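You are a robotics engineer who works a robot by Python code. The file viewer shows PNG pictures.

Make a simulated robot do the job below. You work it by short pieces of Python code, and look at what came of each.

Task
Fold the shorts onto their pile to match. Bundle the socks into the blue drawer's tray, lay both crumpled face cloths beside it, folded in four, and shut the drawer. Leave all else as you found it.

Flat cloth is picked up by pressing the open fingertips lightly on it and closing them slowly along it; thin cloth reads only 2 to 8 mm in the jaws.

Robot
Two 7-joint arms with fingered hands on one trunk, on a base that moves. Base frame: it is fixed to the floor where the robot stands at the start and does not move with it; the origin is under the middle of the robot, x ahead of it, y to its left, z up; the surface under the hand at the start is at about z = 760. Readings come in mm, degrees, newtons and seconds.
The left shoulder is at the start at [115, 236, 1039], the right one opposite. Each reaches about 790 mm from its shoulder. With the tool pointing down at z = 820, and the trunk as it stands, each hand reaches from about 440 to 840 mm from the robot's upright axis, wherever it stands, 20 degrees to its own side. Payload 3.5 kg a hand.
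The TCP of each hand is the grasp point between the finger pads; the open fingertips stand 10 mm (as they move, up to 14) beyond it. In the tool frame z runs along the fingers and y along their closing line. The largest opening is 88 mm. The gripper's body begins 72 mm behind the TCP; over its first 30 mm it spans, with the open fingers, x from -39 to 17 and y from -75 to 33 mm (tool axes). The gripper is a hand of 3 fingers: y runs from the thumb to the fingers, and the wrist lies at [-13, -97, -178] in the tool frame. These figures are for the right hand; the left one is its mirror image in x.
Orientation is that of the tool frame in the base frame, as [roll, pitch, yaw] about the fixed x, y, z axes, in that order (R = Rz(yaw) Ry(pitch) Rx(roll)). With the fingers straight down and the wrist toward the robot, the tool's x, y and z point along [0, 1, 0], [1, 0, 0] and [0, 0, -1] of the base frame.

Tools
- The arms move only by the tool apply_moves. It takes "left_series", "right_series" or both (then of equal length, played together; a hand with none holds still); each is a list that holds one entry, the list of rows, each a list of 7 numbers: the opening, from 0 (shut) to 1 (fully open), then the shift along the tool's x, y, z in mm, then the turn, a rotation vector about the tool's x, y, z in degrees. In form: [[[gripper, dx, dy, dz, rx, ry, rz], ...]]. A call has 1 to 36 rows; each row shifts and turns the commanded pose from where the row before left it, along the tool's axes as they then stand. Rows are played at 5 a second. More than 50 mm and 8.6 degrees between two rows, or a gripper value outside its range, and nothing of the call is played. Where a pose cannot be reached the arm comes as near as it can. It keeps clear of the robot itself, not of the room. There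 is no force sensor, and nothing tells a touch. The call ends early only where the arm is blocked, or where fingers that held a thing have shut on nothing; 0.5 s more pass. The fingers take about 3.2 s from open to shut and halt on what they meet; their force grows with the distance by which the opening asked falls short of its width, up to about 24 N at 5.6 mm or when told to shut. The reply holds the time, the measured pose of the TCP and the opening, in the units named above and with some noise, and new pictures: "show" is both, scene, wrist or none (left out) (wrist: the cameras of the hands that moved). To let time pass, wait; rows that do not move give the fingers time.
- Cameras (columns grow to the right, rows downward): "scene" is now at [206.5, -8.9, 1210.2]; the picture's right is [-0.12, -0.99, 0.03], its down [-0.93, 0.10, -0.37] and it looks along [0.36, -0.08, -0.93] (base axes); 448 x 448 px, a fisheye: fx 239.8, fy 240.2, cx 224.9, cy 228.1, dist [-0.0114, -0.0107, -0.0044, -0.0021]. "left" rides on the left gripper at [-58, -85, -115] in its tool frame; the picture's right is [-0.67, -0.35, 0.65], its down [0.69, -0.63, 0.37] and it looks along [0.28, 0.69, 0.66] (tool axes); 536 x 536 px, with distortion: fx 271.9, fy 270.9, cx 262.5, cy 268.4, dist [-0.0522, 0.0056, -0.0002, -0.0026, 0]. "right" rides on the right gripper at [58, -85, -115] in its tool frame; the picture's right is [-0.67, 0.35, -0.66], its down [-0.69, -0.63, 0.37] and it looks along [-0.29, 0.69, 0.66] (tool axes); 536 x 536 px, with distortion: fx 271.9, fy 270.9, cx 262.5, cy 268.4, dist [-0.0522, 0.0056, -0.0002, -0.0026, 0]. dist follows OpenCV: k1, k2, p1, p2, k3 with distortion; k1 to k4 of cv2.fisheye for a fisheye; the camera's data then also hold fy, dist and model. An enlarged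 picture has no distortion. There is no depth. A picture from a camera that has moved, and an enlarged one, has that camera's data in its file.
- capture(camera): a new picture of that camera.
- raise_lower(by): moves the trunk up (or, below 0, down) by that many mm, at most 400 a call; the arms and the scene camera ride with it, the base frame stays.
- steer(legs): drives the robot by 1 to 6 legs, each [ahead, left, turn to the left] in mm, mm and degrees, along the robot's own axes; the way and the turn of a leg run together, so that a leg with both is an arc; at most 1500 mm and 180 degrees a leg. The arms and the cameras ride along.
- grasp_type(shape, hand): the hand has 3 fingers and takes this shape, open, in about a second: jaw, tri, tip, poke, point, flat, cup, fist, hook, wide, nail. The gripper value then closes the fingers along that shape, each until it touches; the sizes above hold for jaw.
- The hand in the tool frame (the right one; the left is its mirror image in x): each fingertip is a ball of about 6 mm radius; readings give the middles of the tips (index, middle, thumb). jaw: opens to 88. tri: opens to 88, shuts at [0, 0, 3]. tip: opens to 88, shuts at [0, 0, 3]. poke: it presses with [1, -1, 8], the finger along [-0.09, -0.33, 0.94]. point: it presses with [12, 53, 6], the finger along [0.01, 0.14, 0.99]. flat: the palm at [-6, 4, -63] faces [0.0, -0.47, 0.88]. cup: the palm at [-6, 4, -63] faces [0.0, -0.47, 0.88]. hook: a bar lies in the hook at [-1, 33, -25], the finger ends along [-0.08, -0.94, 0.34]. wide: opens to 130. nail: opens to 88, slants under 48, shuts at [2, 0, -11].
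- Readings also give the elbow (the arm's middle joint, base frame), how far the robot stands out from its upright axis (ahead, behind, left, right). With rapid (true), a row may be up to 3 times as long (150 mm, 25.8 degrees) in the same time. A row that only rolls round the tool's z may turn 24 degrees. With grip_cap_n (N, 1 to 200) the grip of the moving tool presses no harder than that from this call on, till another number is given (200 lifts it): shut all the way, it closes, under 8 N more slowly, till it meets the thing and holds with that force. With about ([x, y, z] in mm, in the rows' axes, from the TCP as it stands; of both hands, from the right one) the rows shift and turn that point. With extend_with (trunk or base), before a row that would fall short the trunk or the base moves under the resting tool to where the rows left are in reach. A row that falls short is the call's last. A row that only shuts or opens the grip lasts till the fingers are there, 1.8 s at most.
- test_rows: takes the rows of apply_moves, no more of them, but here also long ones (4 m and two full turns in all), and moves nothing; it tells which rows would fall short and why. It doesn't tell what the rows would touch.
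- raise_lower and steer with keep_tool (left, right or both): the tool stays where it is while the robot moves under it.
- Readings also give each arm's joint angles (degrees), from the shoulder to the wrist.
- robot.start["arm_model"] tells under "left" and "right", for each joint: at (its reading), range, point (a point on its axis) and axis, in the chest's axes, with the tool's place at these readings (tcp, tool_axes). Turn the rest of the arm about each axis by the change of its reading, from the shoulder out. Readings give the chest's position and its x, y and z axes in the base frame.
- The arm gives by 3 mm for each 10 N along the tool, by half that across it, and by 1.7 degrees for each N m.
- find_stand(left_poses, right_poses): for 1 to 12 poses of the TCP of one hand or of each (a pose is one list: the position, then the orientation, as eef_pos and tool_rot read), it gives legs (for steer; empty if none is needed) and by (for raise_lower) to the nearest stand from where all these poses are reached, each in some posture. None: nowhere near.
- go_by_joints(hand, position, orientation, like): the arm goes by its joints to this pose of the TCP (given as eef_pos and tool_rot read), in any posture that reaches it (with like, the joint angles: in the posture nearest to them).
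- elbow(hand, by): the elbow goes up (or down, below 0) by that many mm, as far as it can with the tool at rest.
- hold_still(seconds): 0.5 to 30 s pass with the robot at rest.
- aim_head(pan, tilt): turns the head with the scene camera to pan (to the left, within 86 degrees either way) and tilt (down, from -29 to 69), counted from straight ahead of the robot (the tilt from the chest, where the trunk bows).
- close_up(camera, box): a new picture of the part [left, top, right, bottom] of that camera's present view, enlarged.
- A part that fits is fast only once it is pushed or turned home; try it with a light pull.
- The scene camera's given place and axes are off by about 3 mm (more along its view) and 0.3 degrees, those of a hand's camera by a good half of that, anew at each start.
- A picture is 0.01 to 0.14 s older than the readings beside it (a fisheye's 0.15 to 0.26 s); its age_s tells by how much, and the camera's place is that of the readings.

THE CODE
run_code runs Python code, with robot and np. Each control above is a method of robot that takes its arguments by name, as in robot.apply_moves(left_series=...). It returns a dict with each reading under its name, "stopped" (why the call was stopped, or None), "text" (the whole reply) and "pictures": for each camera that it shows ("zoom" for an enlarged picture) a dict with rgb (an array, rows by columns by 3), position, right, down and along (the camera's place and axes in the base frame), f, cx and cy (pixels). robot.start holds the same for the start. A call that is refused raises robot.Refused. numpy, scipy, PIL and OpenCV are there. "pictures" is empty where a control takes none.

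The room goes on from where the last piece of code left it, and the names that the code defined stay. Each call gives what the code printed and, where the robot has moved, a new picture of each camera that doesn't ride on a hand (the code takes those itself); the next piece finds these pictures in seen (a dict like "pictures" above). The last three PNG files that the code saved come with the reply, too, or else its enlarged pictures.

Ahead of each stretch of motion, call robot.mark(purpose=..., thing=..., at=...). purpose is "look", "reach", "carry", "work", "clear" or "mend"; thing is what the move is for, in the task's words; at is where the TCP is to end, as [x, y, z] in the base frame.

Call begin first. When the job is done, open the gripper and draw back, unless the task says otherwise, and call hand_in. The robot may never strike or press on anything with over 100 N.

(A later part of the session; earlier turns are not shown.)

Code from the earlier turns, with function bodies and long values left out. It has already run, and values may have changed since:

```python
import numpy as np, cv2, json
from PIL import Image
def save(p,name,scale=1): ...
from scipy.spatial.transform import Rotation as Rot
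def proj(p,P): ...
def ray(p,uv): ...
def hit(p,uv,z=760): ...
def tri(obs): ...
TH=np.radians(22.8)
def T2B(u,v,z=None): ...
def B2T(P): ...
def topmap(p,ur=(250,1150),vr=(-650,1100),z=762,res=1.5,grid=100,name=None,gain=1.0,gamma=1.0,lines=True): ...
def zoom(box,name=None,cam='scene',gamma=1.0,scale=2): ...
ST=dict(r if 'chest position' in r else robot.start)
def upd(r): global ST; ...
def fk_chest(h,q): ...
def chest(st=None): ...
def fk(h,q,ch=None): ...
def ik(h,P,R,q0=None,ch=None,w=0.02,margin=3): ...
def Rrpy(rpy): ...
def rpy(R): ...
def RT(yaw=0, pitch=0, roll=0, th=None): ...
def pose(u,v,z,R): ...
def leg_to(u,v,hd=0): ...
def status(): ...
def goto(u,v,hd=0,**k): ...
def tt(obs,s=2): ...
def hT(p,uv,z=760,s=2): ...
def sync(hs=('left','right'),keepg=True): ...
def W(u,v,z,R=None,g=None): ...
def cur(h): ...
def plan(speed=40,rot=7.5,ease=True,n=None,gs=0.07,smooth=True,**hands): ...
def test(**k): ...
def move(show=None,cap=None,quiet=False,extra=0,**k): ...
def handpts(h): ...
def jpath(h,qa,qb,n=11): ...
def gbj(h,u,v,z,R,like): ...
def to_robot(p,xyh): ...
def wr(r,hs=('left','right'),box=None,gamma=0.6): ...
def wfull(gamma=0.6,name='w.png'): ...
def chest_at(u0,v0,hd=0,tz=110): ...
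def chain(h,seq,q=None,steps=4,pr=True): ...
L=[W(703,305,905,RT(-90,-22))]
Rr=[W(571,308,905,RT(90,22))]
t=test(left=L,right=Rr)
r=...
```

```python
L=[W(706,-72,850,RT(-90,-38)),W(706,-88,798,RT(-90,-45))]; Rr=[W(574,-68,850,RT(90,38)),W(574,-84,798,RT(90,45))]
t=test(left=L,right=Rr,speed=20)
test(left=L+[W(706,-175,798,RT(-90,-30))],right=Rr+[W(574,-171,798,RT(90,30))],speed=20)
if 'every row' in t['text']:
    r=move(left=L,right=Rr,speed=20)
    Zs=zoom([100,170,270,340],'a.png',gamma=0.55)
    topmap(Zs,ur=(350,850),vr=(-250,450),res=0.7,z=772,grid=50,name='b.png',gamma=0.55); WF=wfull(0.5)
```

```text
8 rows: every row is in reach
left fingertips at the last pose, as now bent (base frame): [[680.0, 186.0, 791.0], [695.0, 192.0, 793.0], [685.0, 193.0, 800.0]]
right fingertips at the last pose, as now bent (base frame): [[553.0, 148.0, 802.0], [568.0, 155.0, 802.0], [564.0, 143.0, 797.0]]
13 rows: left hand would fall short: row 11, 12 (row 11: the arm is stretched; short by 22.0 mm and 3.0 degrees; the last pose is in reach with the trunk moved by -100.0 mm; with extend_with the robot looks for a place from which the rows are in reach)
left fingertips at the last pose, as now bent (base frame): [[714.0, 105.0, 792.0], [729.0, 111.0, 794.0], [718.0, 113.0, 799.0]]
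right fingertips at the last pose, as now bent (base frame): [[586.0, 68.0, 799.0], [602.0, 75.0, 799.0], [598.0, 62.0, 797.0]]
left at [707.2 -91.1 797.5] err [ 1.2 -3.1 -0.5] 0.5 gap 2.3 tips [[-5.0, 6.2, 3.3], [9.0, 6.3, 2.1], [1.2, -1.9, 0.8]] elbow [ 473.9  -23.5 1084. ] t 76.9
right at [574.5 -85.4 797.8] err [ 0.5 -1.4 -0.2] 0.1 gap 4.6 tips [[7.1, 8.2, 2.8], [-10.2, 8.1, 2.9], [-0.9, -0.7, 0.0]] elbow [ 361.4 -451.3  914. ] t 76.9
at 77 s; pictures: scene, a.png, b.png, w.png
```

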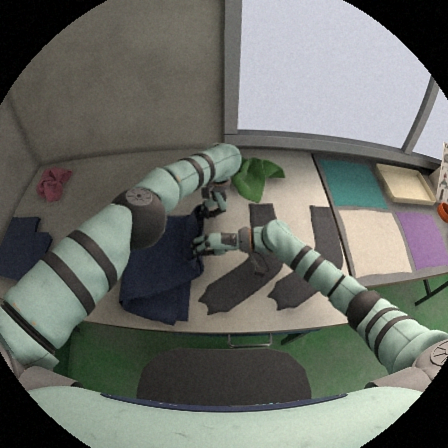

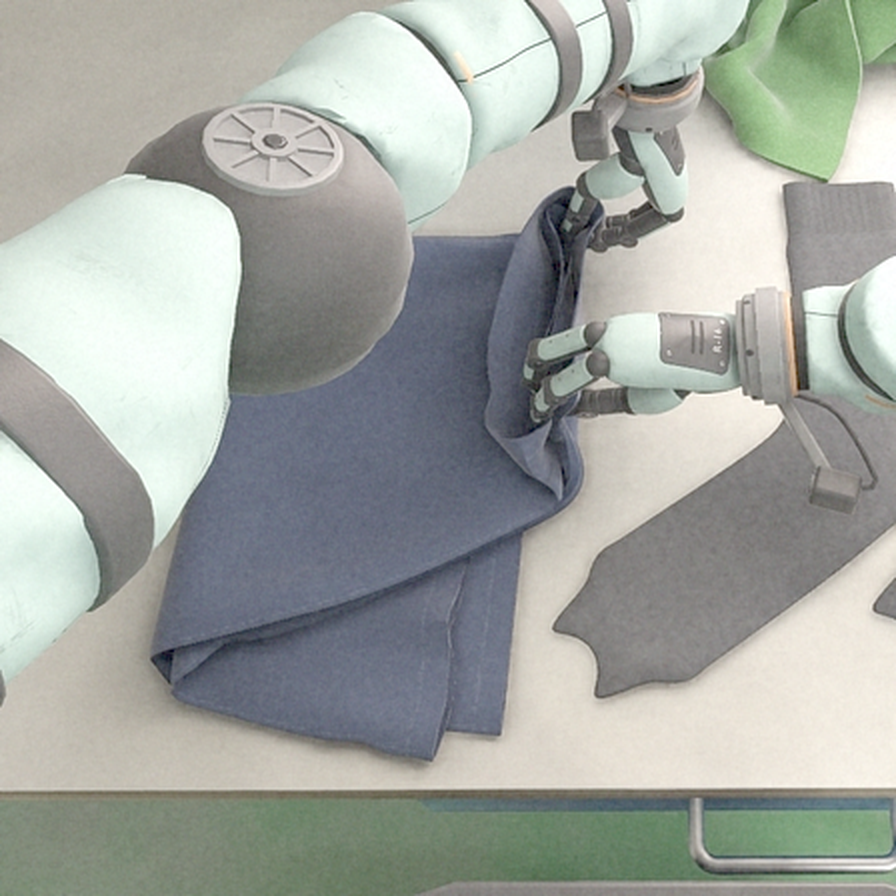

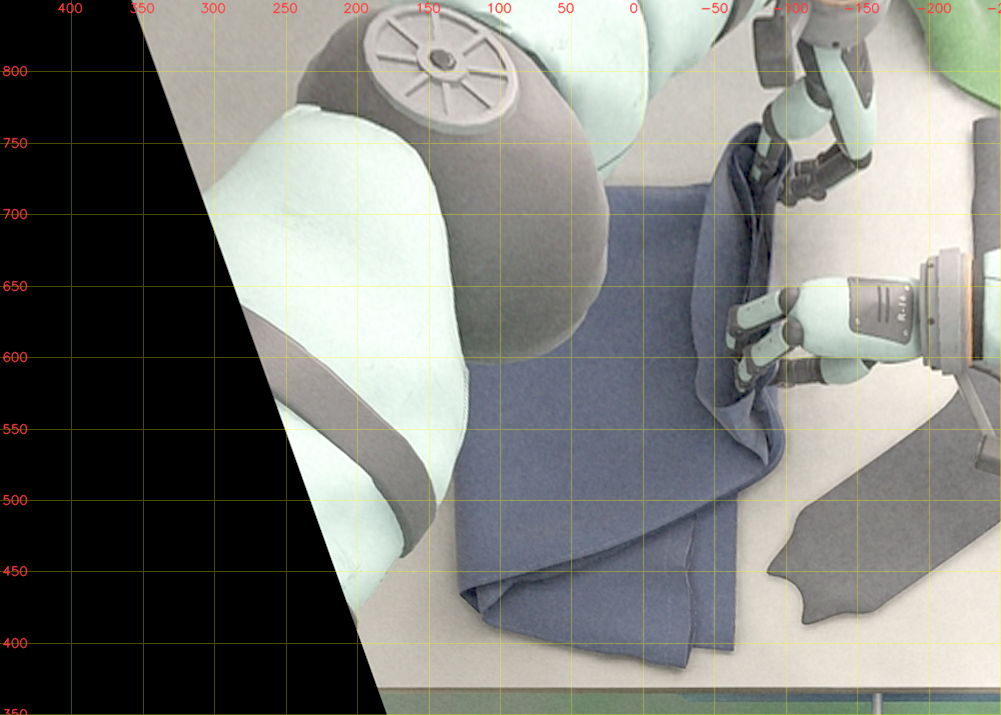

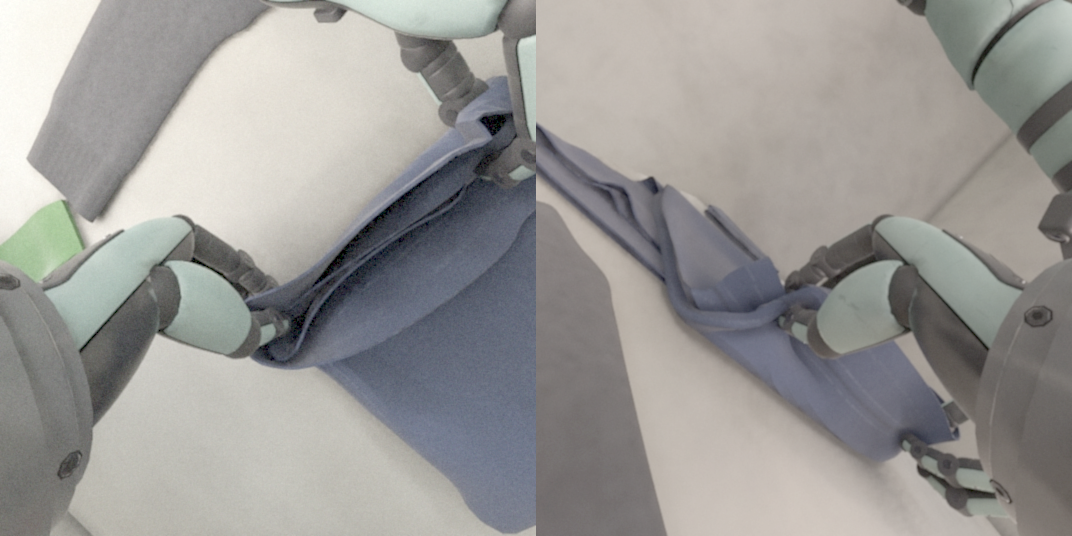

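```python
robot.mark(purpose="clear", thing="shorts", at=list(T2B(685,-180,795)))
L=[W(705,-94,797,RT(-90,-38),0.3),W(684,-182,793,RT(-90,-15),0.36)]; Rr=[W(574,-91,797,RT(90,38),0.3),W(570,-182,794,RT(90,25),0.36)]
t=test(left=L,right=Rr,speed=18,gs=0.06)
if 'every row' in t['text']:
    r=move(left=L,right=Rr,speed=18,gs=0.06)
    Zs=zoom([100,170,270,340],'a.png',gamma=0.55)
    WF=wfull(0.5)
```

```text
13 rows: every row is in reach
left fingertips at the last pose, as now bent (base frame): [[699.0, 89.0, 788.0], [712.0, 95.0, 789.0], [701.0, 99.0, 792.0]]
right fingertips at the last pose, as now bent (base frame): [[587.0, 57.0, 794.0], [602.0, 64.0, 794.0], [598.0, 51.0, 793.0]]
left at [ 683.9 -182.5  793. ] err [-0.1 -0.5  0. ] 0.4 gap 29.7 tips [[-4.6, 21.2, 4.1], [9.1, 20.7, 2.3], [0.1, -21.3, 3.1]] elbow [ 492.1   48.1 1083. ] t 80.6
right at [ 570.2 -183.4  793.7] err [ 0.2 -1.4 -0.3] 0.3 gap 30.4 tips [[4.5, 20.6, 3.0], [-8.8, 21.5, 2.4], [0.2, -22.4, 1.2]] elbow [ 375.4 -541.8  968. ] t 80.6
at 81 s; pictures: scene, a.png, w.png
```

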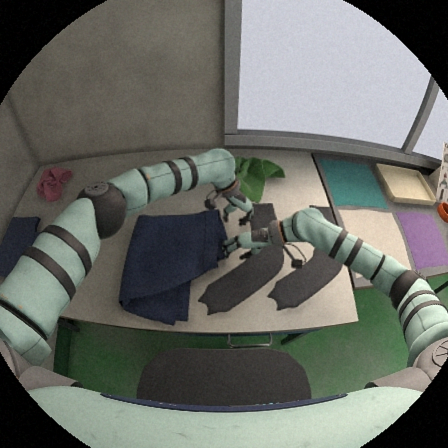

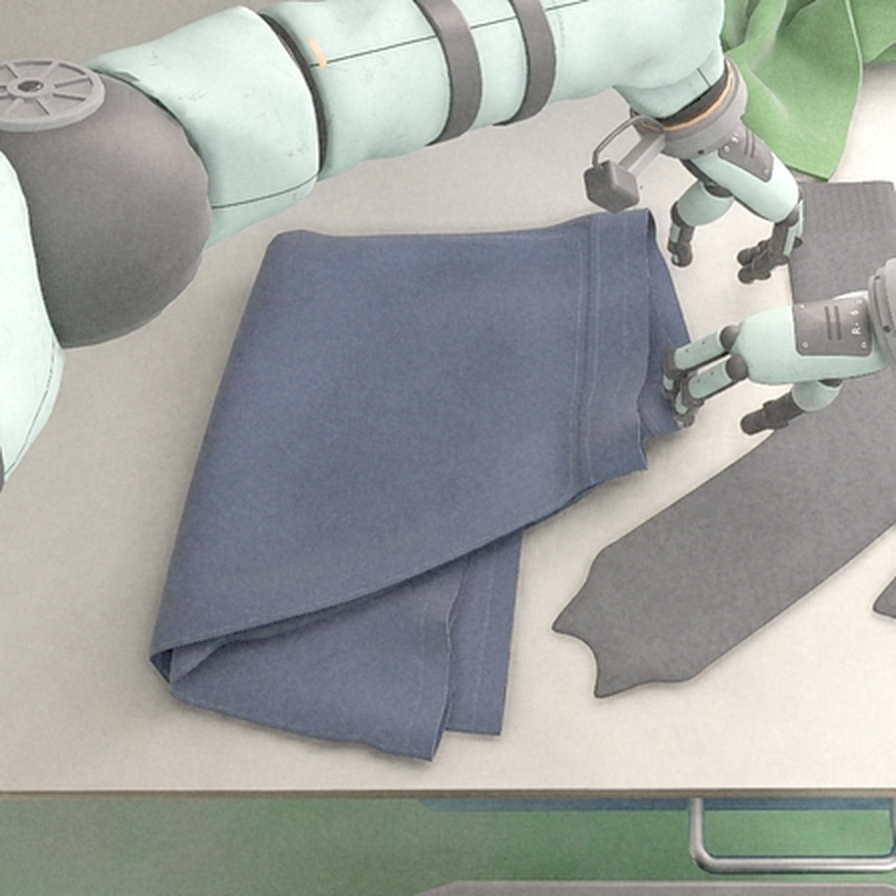

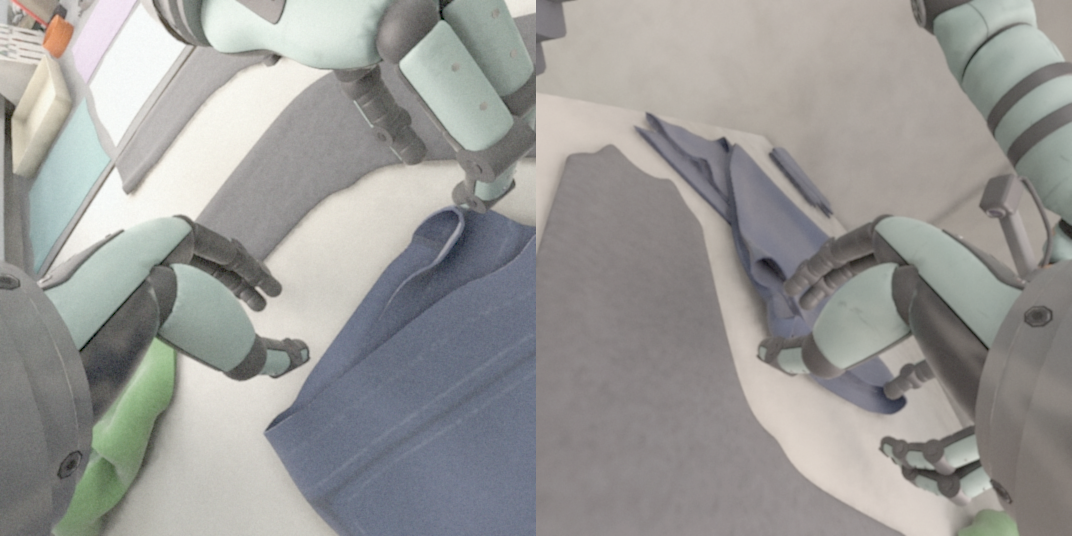

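```python
status()
Zpk=zoom([100,185,250,335],'a.png',gamma=0.55)
topmap(Zpk,ur=(350,800),vr=(-250,200),res=0.55,z=776,grid=50,name='b.png',gamma=0.55);
Zf=zoom([110,270,170,330],'c.png',gamma=0.5)
```

```text
t 80.6 stop None base uv [ 133.9 -155.9] hd -0.1 chest z 1159.0 [-236.0, 218.0]
  left [ 683.9 -182.5  793. ] [-164.7, 0.3, 22.7] gap 29.7 q [82.2, 13.8, -82.8, 45.0, 120.7, -66.9, -31.1]
  right [ 570.2 -183.4  793.7] [154.7, 0.0, -157.2] gap 30.4 q [41.6, 39.5, -51.3, 89.6, 121.8, -52.0, -56.5]
at 81 s; pictures: a.png, b.png, c.png
```

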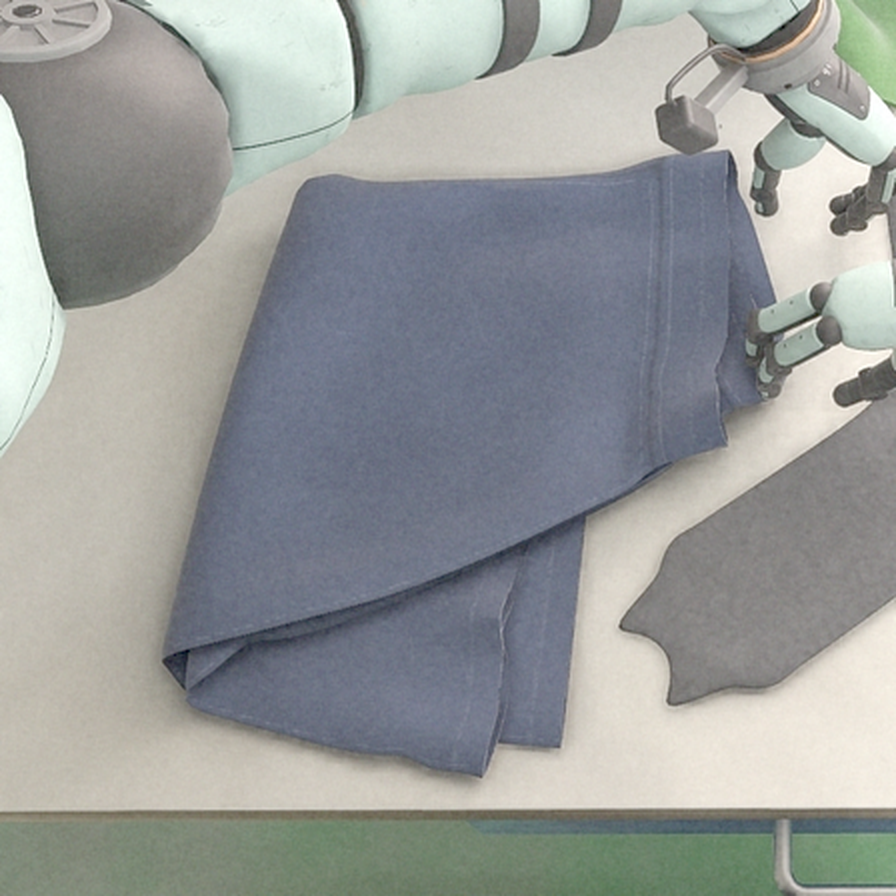

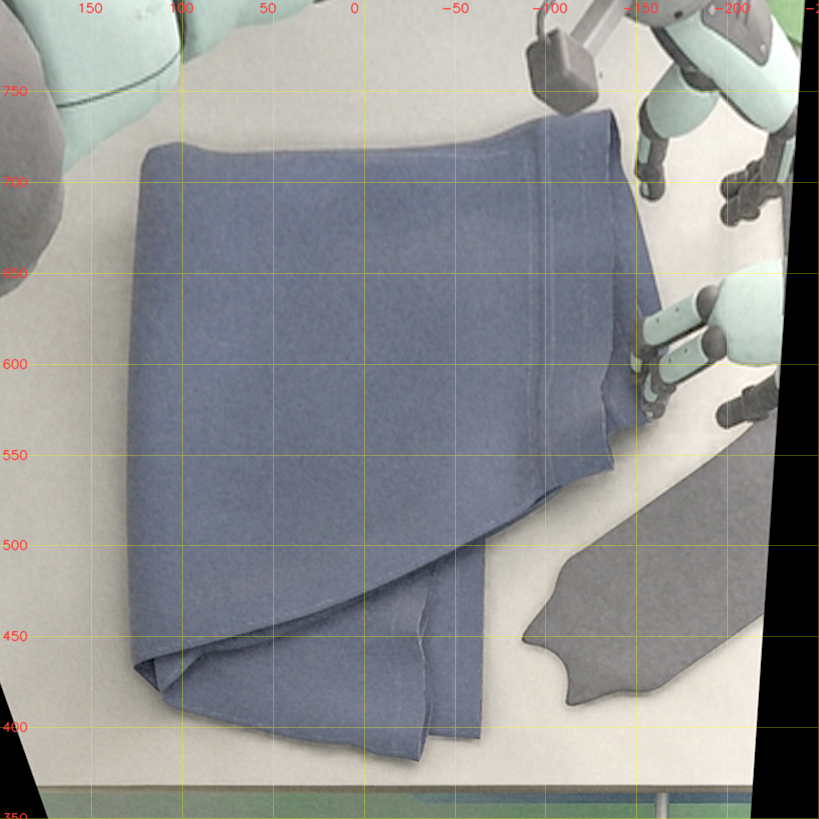

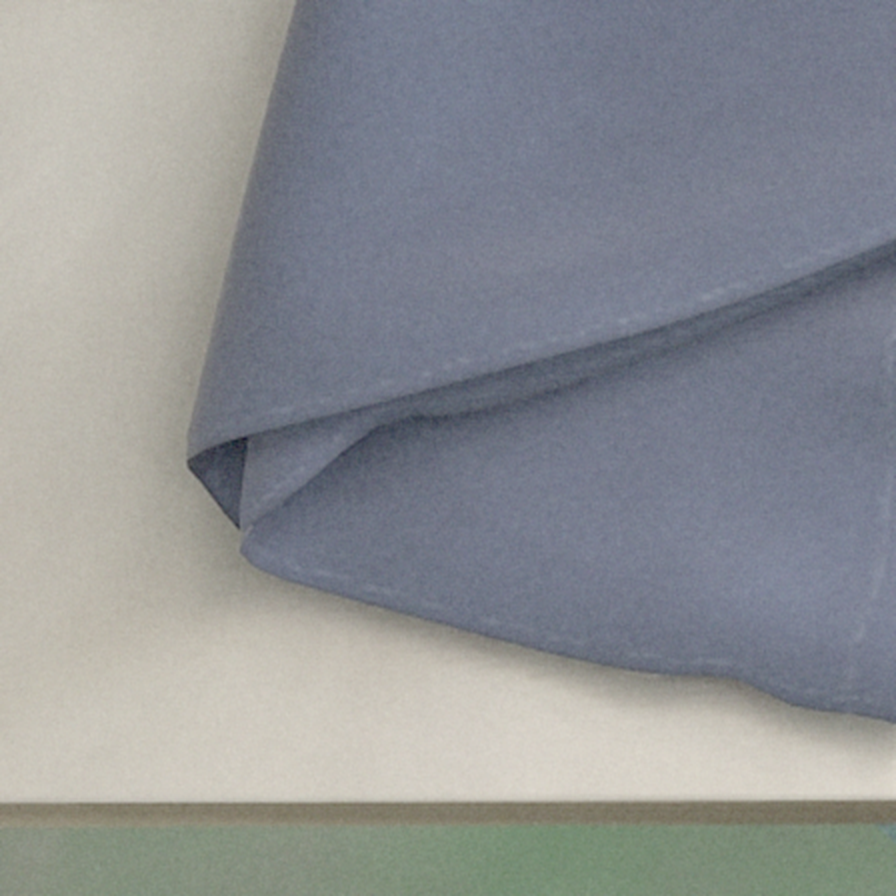

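```python
def stand():
    x,y,h=ST['robot x, y, heading']; uv=B2T([x,y]); return uv[0],uv[1],h-np.degrees(TH)
def Wat(st,u,v,z,R=None,g=None):
    # waypoint now that becomes (u,v,z,R) once the base has gone to stand st
    u0,v0,h0=stand(); Rz=Rot.from_euler('z',h0-st[2],degrees=True).as_matrix()
    P=Rz@(T2B(u,v,z)-T2B(st[0],st[1],0))+T2B(u0,v0,0)
    return [P,None if R is None else Rz@R,g]
G=(110,400,-45); Pp=(100,215,45)
chain('left',[(680,97,860,RT(-90),G),(680,97,772,RT(-90),G),(680,40,1070,RT(-90,30),G),(725,722,1070,RT(0,30),Pp),(490,722,815,RT(0,40),Pp),(400,722,815,RT(0,25),Pp)])
chain('right',[(470,97,860,RT(-90),G),(470,97,772,RT(-90),G),(470,40,1070,RT(-90,30),G),(725,512,1070,RT(0,30),Pp),(490,512,815,RT(0,40),Pp),(400,512,815,RT(0,25),Pp)],q=[70,10,-60,70,20,-80,120])
robot.mark(purpose="reach", thing="shorts", at=list(T2B(680,97,775)))
L=[W(680,-150,850,RT(-85,-8),0.5),Wat(G,680,100,860,RT(-90),0.75)]
Rr=[W(560,-200,850,RT(70,15),0.5),Wat(G,470,100,860,RT(-90),0.75)]
t=test(left=L,right=Rr)
```

```text
l (680, 97, 860) (110, 400, -45, 110) e 0 [ 77.  53. -82.  73. 110. -41.  -5.] elb [ 619.  456. 1128.] wr [ 693.  194. 1038.]
l (680, 97, 772) (110, 400, -45, 110) e 0 [ 68.  45. -79.  61. 110. -35. -17.] elb [ 601.  438. 1071.] wr [693. 194. 950.]
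l (680, 40, 1070) (110, 400, -45, 110) e 0 [ 80.  63. -65.  83. 115. -29. -11.] elb [ 627.  493. 1172.] wr [ 693.  213. 1175.]
l (725, 722, 1070) (100, 215, 45, 110) e 46 [ 99.   7. -65.  11. 129. -28. -38.] elb [ 253.  568. 1168.] wr [ 509.  699. 1163.]
l (490, 722, 815) (100, 215, 45, 110) e 54 [ 64.  11.   1.   5. 133. -64. -99.] elb [ 166.  618. 1017.] wr [325. 792. 853.]
l (400, 722, 815) (100, 215, 45, 110) e 99 [ 65.  19.  -0.   5. 116. -79. -74.] elb [ 144.  649. 1035.] wr [283. 853. 887.]
r (470, 97, 860) (110, 400, -45, 110) e 0 [  43.  -20.  -29.   80.   24. -149.  136.] elb [189. 180. 935.] wr [ 457.  194. 1038.]
r (470, 97, 772) (110, 400, -45, 110) e 0 [  42.  -13.  -39.   69.   23. -131.  138.] elb [174. 155. 924.] wr [457. 194. 950.]
r (470, 40, 1070) (110, 400, -45, 110) e 1 [  61.  -20.  -26.   86.    7. -161.  122.] elb [239. 157. 995.] wr [ 457.  212. 1175.]
r (725, 512, 1070) (100, 215, 45, 110) e 10 [  63.   18.  -18.   86.   17. -127.   99.] elb [ 522.  261. 1018.] wr [ 552.  499. 1176.]
r (490, 512, 815) (100, 215, 45, 110) e 0 [  33.   -3.  -50.   78.  -12. -133.  137.] elb [364. 219. 889.] wr [301. 499. 889.]
r (400, 512, 815) (100, 215, 45, 110) e 0 [  25.  -15.  -48.   84.   -9. -138.  134.] elb [297. 223. 886.] wr [237. 499. 935.]
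21 rows: every row is in reach
left fingertips at the last pose, as now bent (base frame): [[695.0, 308.0, 856.0], [701.0, 321.0, 857.0], [657.0, 329.0, 857.0]]
right fingertips at the last pose, as now bent (base frame): [[620.0, 123.0, 857.0], [614.0, 110.0, 857.0], [578.0, 135.0, 858.0]]
at 81 s; pictures: scene
```

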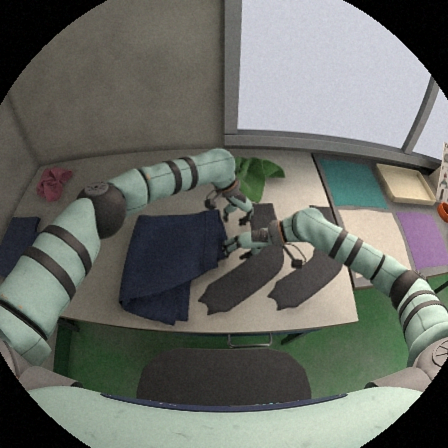

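```python
S4=robot.capture(camera='scene')['pictures']['scene']
G=(110,390,-45)
L=[W(680,-150,850,RT(-85,-8),0.5),Wat(G,655,100,860,RT(-90),0.75)]
Rr=[W(560,-200,850,RT(70,15),0.5),Wat(G,475,100,860,RT(-90),0.75)]
t=test(left=L,right=Rr)
if 'every row' in t['text']:
    r=move(left=L,right=Rr)
    r=goto(*G); sync()
    S5=robot.capture(camera='scene')['pictures']['scene']; save(S5,'a.png',2)
    WF=wfull(0.5)
    a_=topmap(WF['left'],ur=(380,760),vr=(-20,200),res=0.55,z=772,grid=20,gamma=0.5); b_=topmap(WF['right'],ur=(380,760),vr=(-20,200),res=0.55,z=772,grid=20,gamma=0.5)
    Image.fromarray(np.hstack([a_,b_])).save('b.png')
```

```text
21 rows: every row is in reach
left fingertips at the last pose, as now bent (base frame): [[677.0, 289.0, 856.0], [682.0, 302.0, 858.0], [639.0, 310.0, 857.0]]
right fingertips at the last pose, as now bent (base frame): [[613.0, 131.0, 857.0], [607.0, 118.0, 857.0], [571.0, 143.0, 858.0]]
left at [724.9  22.2 860.5] err [ 0.2 -1.2  0.5] 0.1 gap 67.3 tips [[-4.7, 38.5, 4.0], [8.9, 39.7, 3.3], [-0.5, -39.3, 3.1]] elbow [ 447.3  258.9 1145. ] t 86.5
right at [ 596.9 -106.2  860.3] err [-0.2 -2.6  0.3] 0.5 gap 66.3 tips [[5.1, 38.3, 3.6], [-9.3, 38.8, 3.0], [-0.2, -40.1, 2.7]] elbow [ 370.  -275.9  942. ] t 86.5
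t 89.8 stop None base uv [111.  398.4] hd -45.0 chest z 1160.0 [-237.0, 218.0]
  left [652.7 101.9 860.5] [-179.9, -0.1, 22.7] gap 67.3 q [79.1, 57.1, -86.3, 83.5, 101.3, -36.8, 5.9]
  right [471.8 100.9 859.9] [-179.9, -0.2, 23.4] gap 66.7 q [47.6, -13.3, -37.6, 81.2, 51.1, -164.3, 159.0]
at 90 s; pictures: scene, a.png, w.png, b.png
```

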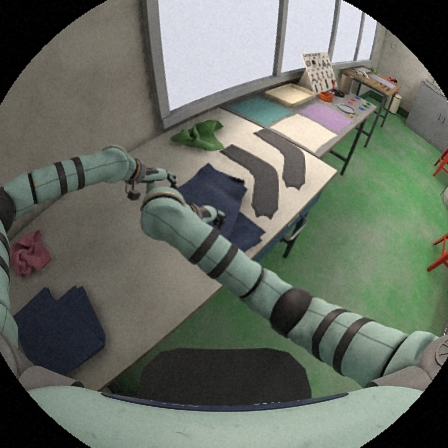

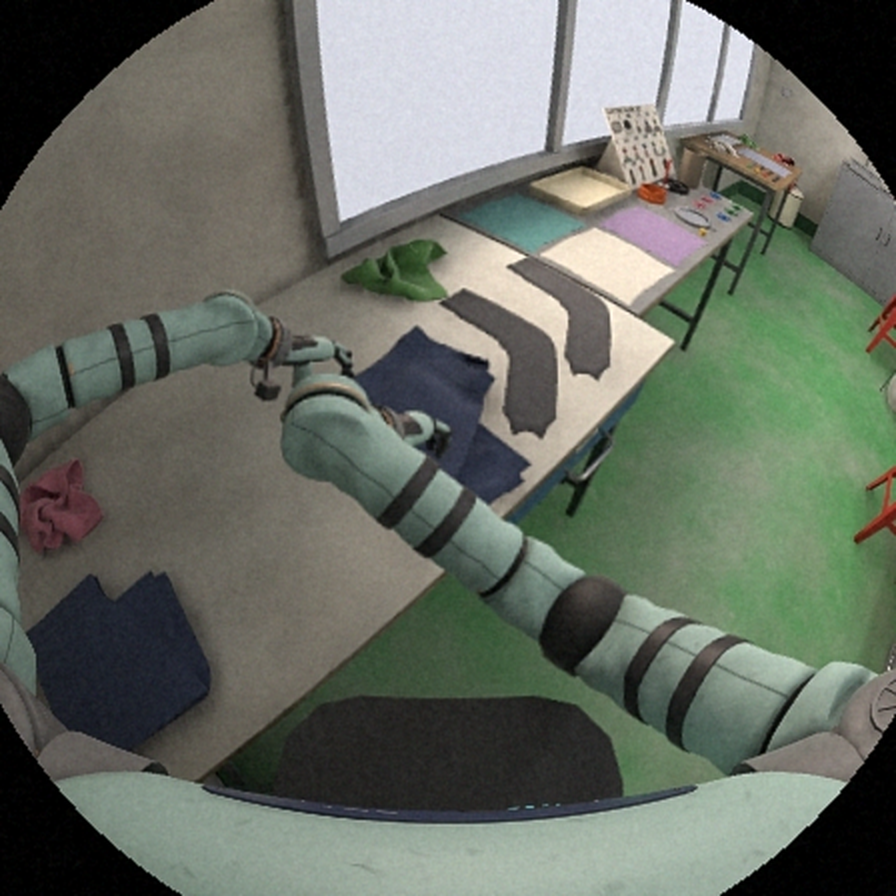

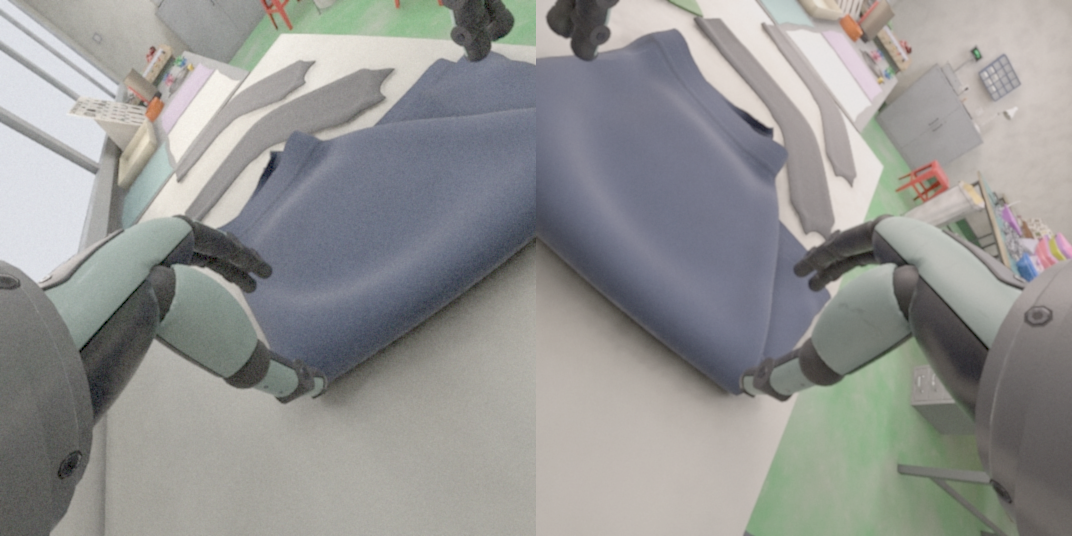

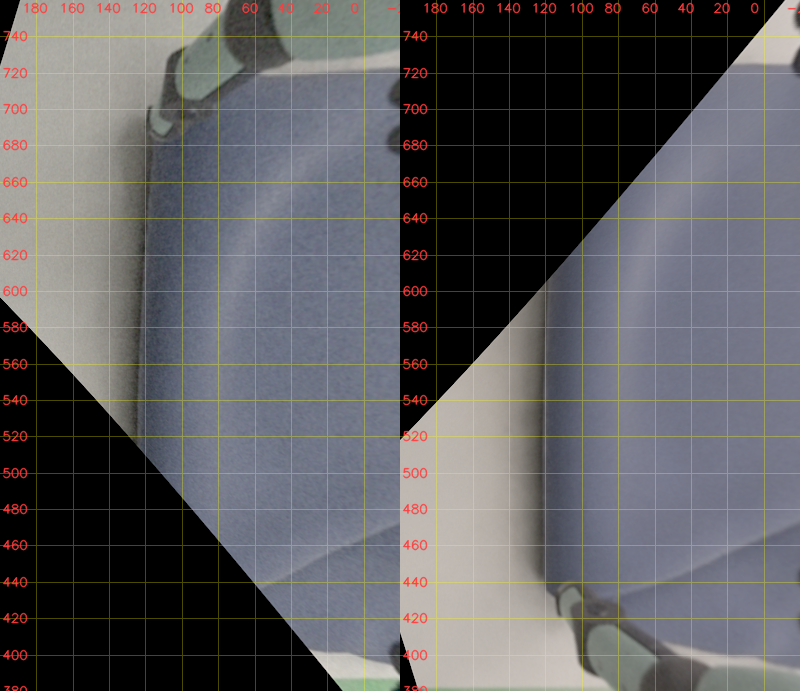

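```python
L=[W(660,92,790,RT(-90,4)),W(660,92,776,RT(-90,4))]; Rr=[W(473,94,790,RT(-90,4)),W(473,94,776,RT(-90,4))]
test(left=L+[W(660,60,900,RT(-90,30)),W(660,20,1030,RT(-90,45))],right=Rr+[W(473,60,900,RT(-90,30)),W(473,20,1030,RT(-90,45))])
t=test(left=L,right=Rr)
if 'every row' in t['text']:
    r=move(left=L,right=Rr,speed=18)
    r=move(left=[W(660,92,772.5)],right=[W(473,94,772.5)],n=1)
    wr(r)
```

```text
12 rows: every row is in reach
left fingertips at the last pose, as now bent (base frame): [[608.0, 246.0, 1055.0], [621.0, 253.0, 1056.0], [590.0, 300.0, 1000.0]]
right fingertips at the last pose, as now bent (base frame): [[444.0, 178.0, 1055.0], [431.0, 173.0, 1056.0], [418.0, 228.0, 1000.0]]
5 rows: every row is in reach
left fingertips at the last pose, as now bent (base frame): [[583.0, 304.0, 775.0], [597.0, 310.0, 776.0], [558.0, 378.0, 770.0]]
right fingertips at the last pose, as now bent (base frame): [[419.0, 238.0, 775.0], [406.0, 232.0, 776.0], [384.0, 308.0, 770.0]]
left at [660.7  94.  776.8] err [0.7 2.  0.8] 0.3 gap 67.0 tips [[-4.7, 38.5, 4.0], [8.9, 39.7, 3.3], [-0.5, -39.3, 3.1]] elbow [ 609.3  453.3 1078.9] t 91.6
right at [473.5  95.4 777.1] err [0.5 1.4 1.1] 0.1 gap 66.7 tips [[5.1, 38.3, 3.6], [-9.3, 38.8, 3.0], [-0.2, -40.1, 2.7]] elbow [200.5  79.5 972. ] t 91.6
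left at [659.7  93.6 774.4] err [-0.3  1.6  1.9] 0.4 gap 65.7 tips [[-5.1, 38.9, 3.6], [8.8, 39.1, 2.9], [-0.5, -39.3, 3.1]] elbow [ 608.   452.8 1077. ] t 92.2
right at [473.6  95.5 774.3] err [0.6 1.5 1.8] 0.3 gap 67.0 tips [[5.7, 38.7, 2.9], [-9.3, 38.8, 3.0], [-0.2, -40.1, 2.7]] elbow [200.9  80.4 973. ] t 92.2
at 92 s; pictures: scene, w.png
```

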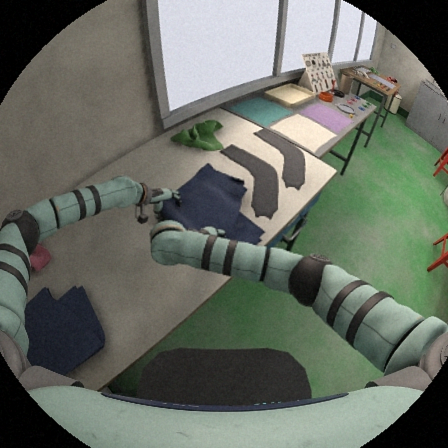

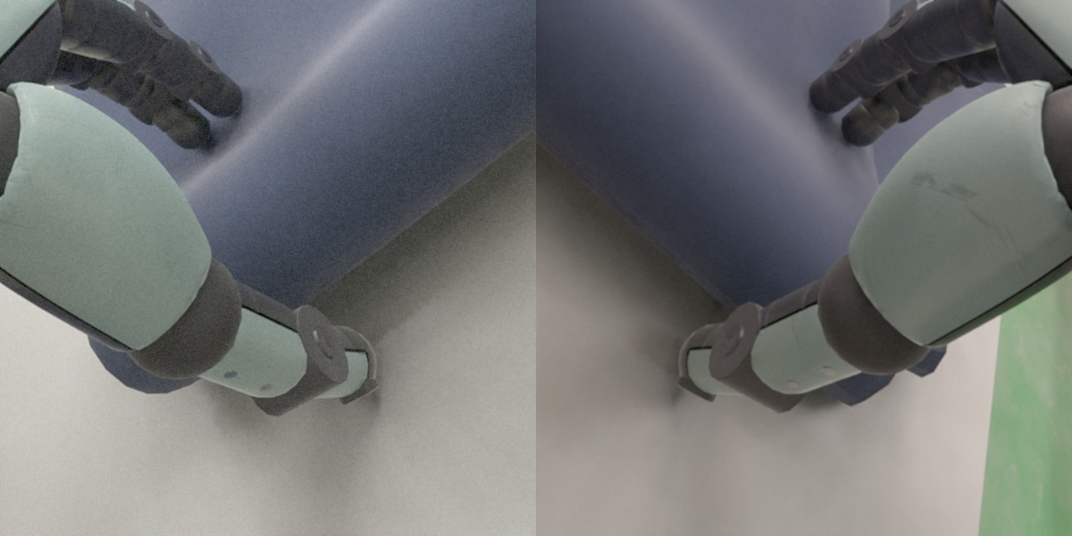

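```python
r=move(left=[W(660,59,770,None,0.0)],right=[W(473,61,770,None,0.0)],gs=0.05,ease=False,extra=2)
wr(r); Image.open('w.png').save('w0.png')
robot.mark(purpose="carry", thing="shorts", at=list(T2B(490,610,815)))
r=move(left=[W(660,52,850,RT(-90,15))],right=[W(473,54,850,RT(-90,15))],speed=18)
WF=wfull(0.5); Zc=zoom([150,140,300,290],'c.png',gamma=0.5)
```

```text
left at [659.6  60.3 775.6] err [-0.4  1.3  5.6] 0.4 gap 13.2 tips [[-6.6, 11.3, 2.2], [8.6, 12.5, 1.7], [-2.4, -7.2, 1.4]] elbow [ 594.   419.6 1066. ] t 96.2
right at [473.2  63.7 774.8] err [0.2 2.7 4.8] 0.2 gap 8.9 tips [[4.9, 7.4, 2.4], [-8.8, 7.3, 1.9], [1.4, -7.1, 1.0]] elbow [195.9  60.8 979. ] t 96.2
left at [660.8  53.6 850.4] err [0.8 1.6 0.4] 0.2 gap 10.2 tips [[-6.9, 11.1, 3.1], [8.7, 11.5, 3.3], [-3.4, -5.6, 0.7]] elbow [ 615.1  459.5 1099. ] t 98.3
right at [474.   54.8 850.6] err [1.  0.8 0.6] 0.3 gap 4.6 tips [[4.1, 8.1, 3.0], [-9.3, 7.9, 3.0], [-0.3, -6.8, 1.2]] elbow [196.8  81.1 967. ] t 98.3
at 99 s; pictures: scene, w0.png, w.png, c.png
```

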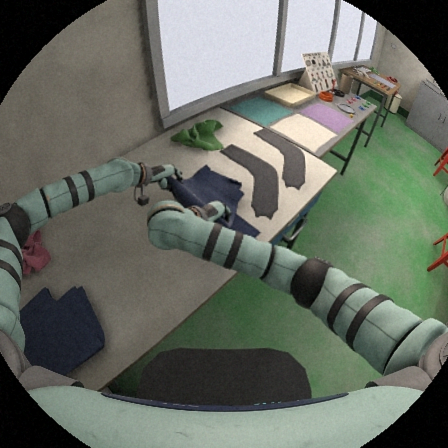

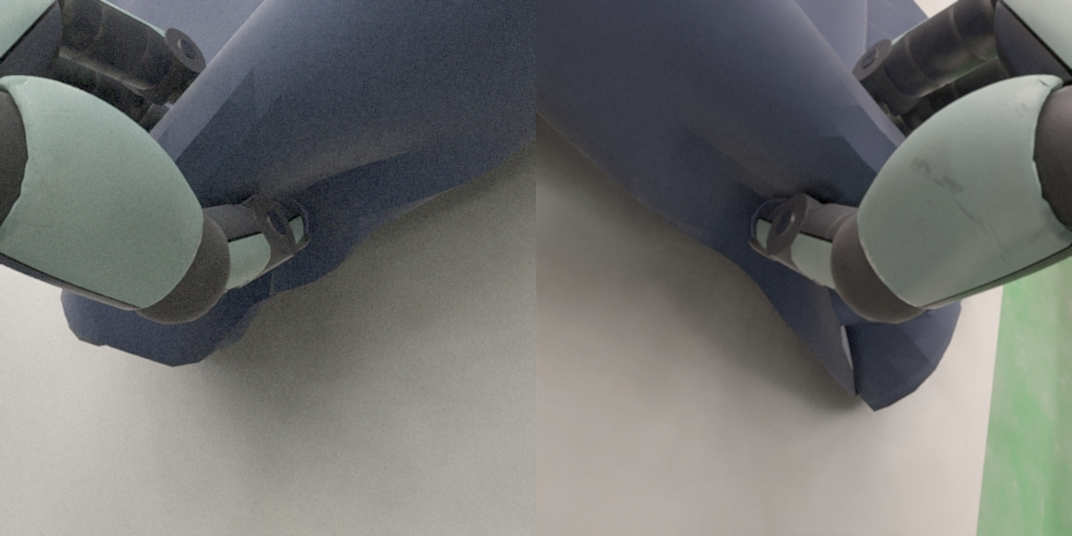

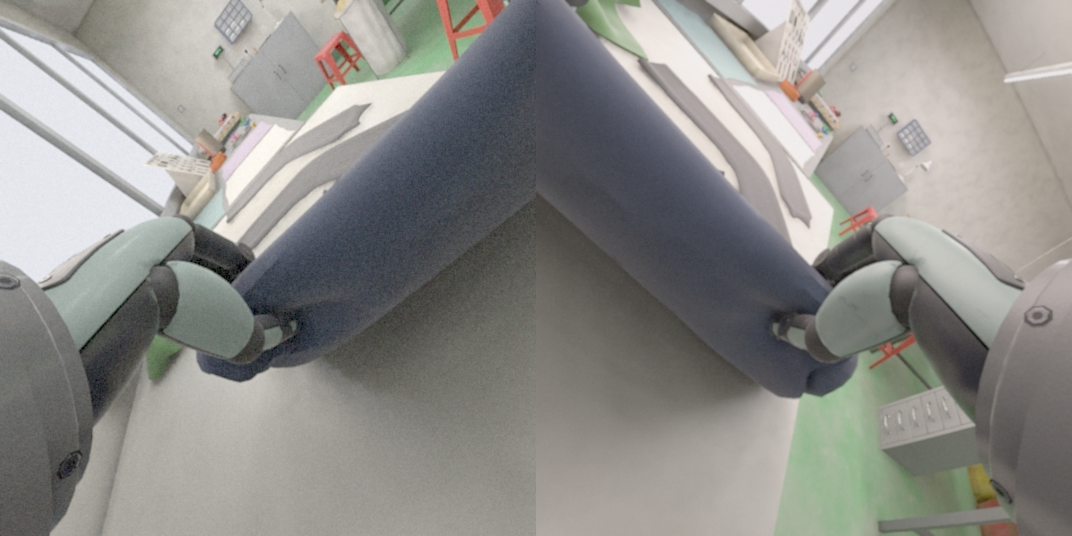

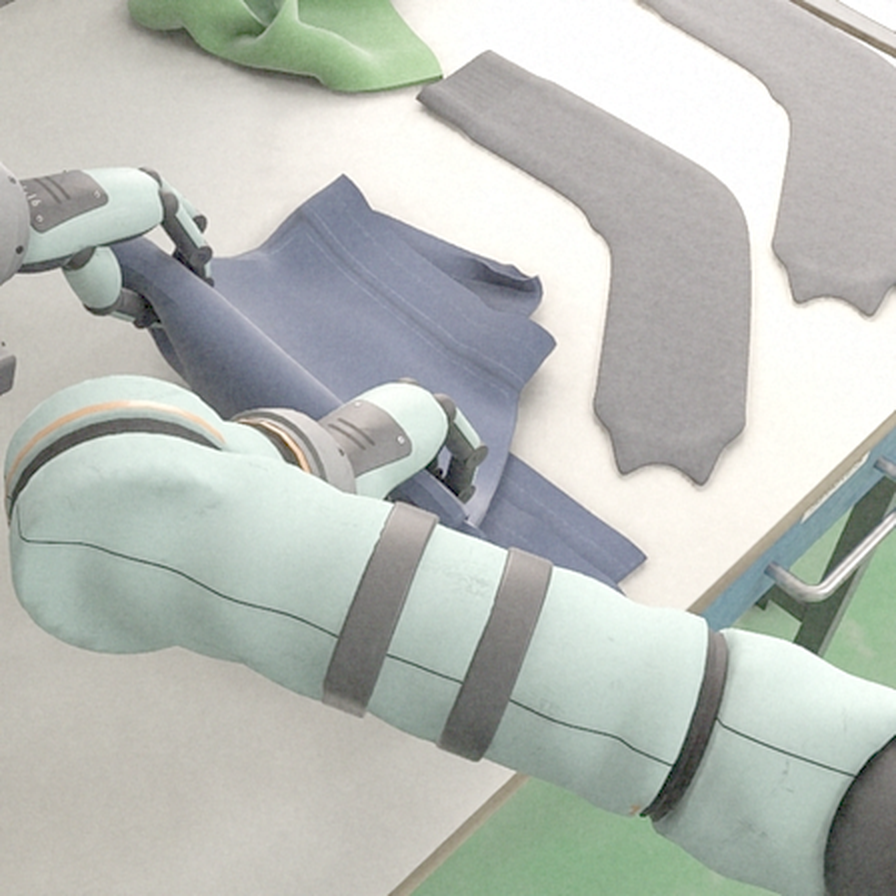

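```python
r=move(left=[W(660,10,950,RT(-90,28)),W(660,-10,1040,RT(-90,35))],right=[W(473,12,950,RT(-90,28)),W(473,-8,1040,RT(-90,35))],speed=25)
WF=wfull(0.5); Zc=zoom([130,70,330,270],'c.png',gamma=0.5)
```

```text
left at [ 660.9   -7.8 1040. ] err [0.9 2.2 0. ] 0.2 gap 9.9 tips [[-7.8, 11.3, 2.7], [8.7, 11.5, 3.3], [-3.4, -5.6, 0.7]] elbow [ 622.4  458.7 1148. ] t 102.0
right at [ 473.7   -6.3 1041. ] err [0.7 1.7 1. ] 0.4 gap 2.6 tips [[4.3, 8.0, 4.0], [-9.3, 7.9, 3.0], [1.0, -6.9, 1.6]] elbow [222.2  97.5 990. ] t 102.0
at 103 s; pictures: scene, w.png, c.png
```

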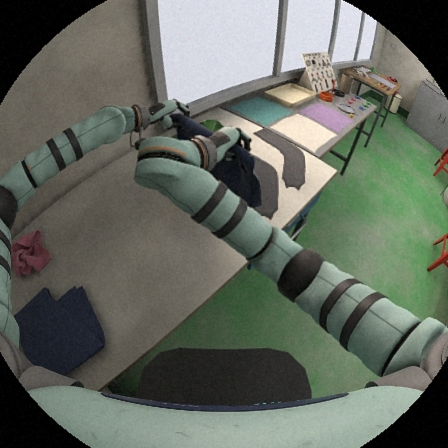

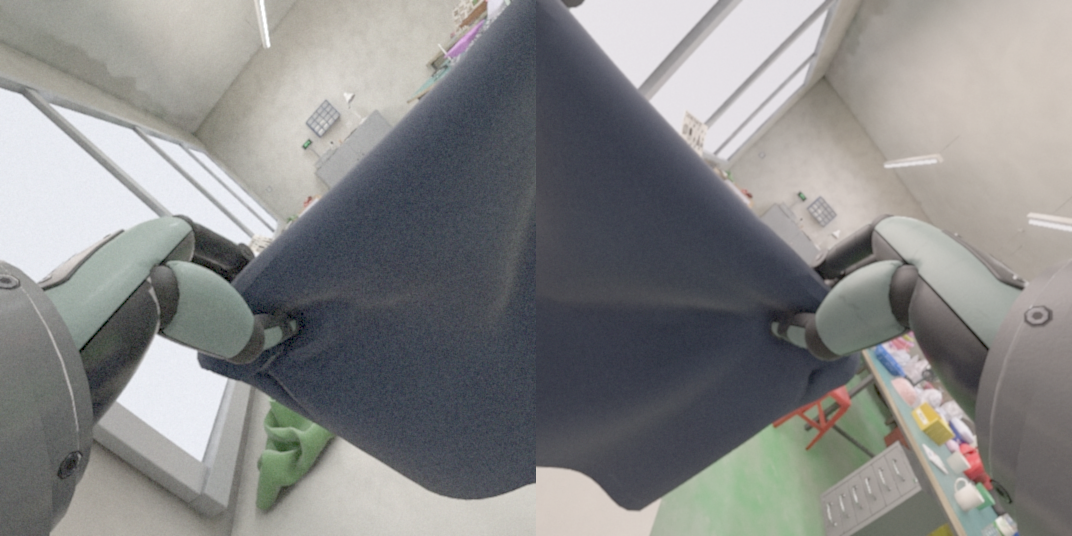

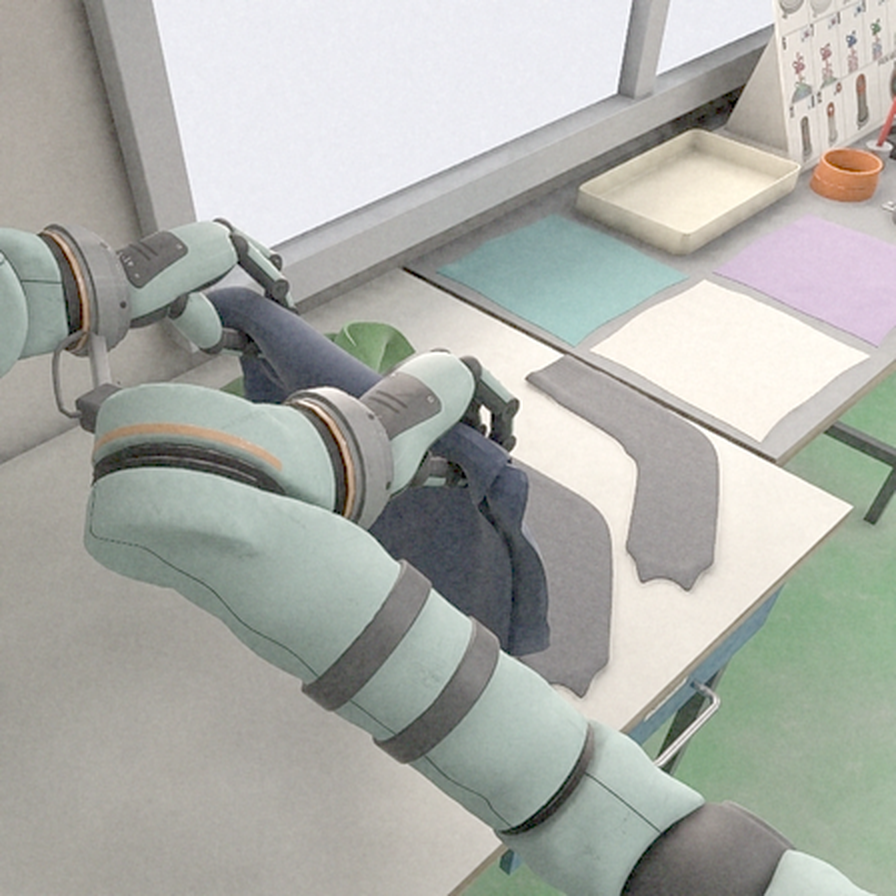

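```python
Pp=(120,200,32)
L=[Wat(Pp,730,700,1078,RT(0,35))]; Rr=[Wat(Pp,730,513,1078,RT(0,35))]
t=test(left=L,right=Rr)
if 'every row' in t['text']:
    r=move(left=L,right=Rr,speed=25)
    u0,v0,h0=stand(); e=B2T(ST['left_elbow'])[:2]-[u0,v0]; a_=np.radians(h0); el=np.array([e[0]*np.cos(a_)+e[1]*np.sin(a_),-e[0]*np.sin(a_)+e[1]*np.cos(a_)]); print('elbow in robot frame',el)
    vmax=max(v0+(Pp[1]-v0)*s+el[0]*np.sin(np.radians(h0+(Pp[2]-h0)*s))+el[1]*np.cos(np.radians(h0+(Pp[2]-h0)*s)) for s in np.linspace(0,1,11)); print(vmax)
    if vmax<735:
        r=goto(*Pp); sync()
        S6=robot.capture(camera='scene')['pictures']['scene']; save(S6,'a.png',2); WF=wfull(0.5)
```

```text
6 rows: every row is in reach
left fingertips at the last pose, as now bent (base frame): [[710.0, 197.0, 1083.0], [724.0, 206.0, 1083.0], [705.0, 212.0, 1074.0]]
right fingertips at the last pose, as now bent (base frame): [[567.0, 96.0, 1080.0], [555.0, 88.0, 1081.0], [556.0, 105.0, 1073.0]]
left at [ 736.7  -81.1 1078.5] err [1.3 2.5 0.5] 0.2 gap 9.9 tips [[-7.8, 11.3, 2.7], [8.7, 11.5, 3.3], [-1.6, -5.8, 1.1]] elbow [ 589.9  366.  1168. ] t 106.4
right at [ 553.4 -123.5 1078. ] err [0.2 2.2 0. ] 0.4 gap 2.6 tips [[4.3, 8.0, 4.0], [-7.3, 6.9, 4.2], [1.4, -6.8, 2.0]] elbow [ 222.6   -4.6 1104. ] t 106.4
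elbow in robot frame [361.5 315.8]
659.3593795841625
t 110.3 stop None base uv [119.6 199.1] hd 32.3 chest z 1160.5 [-237.0, 217.0]
  left [ 723.7  704.6 1078.4] [144.8, 0.1, 112.9] gap 9.2 q [89.0, 39.2, -68.2, 48.8, 106.7, -22.5, -8.9]
  right [ 724.9  517.2 1078.7] [144.6, 0.1, 113.1] gap 2.6 q [82.9, 14.1, -49.0, 68.2, 34.6, -122.7, 118.8]
at 112 s; pictures: scene, a.png, w.png
```

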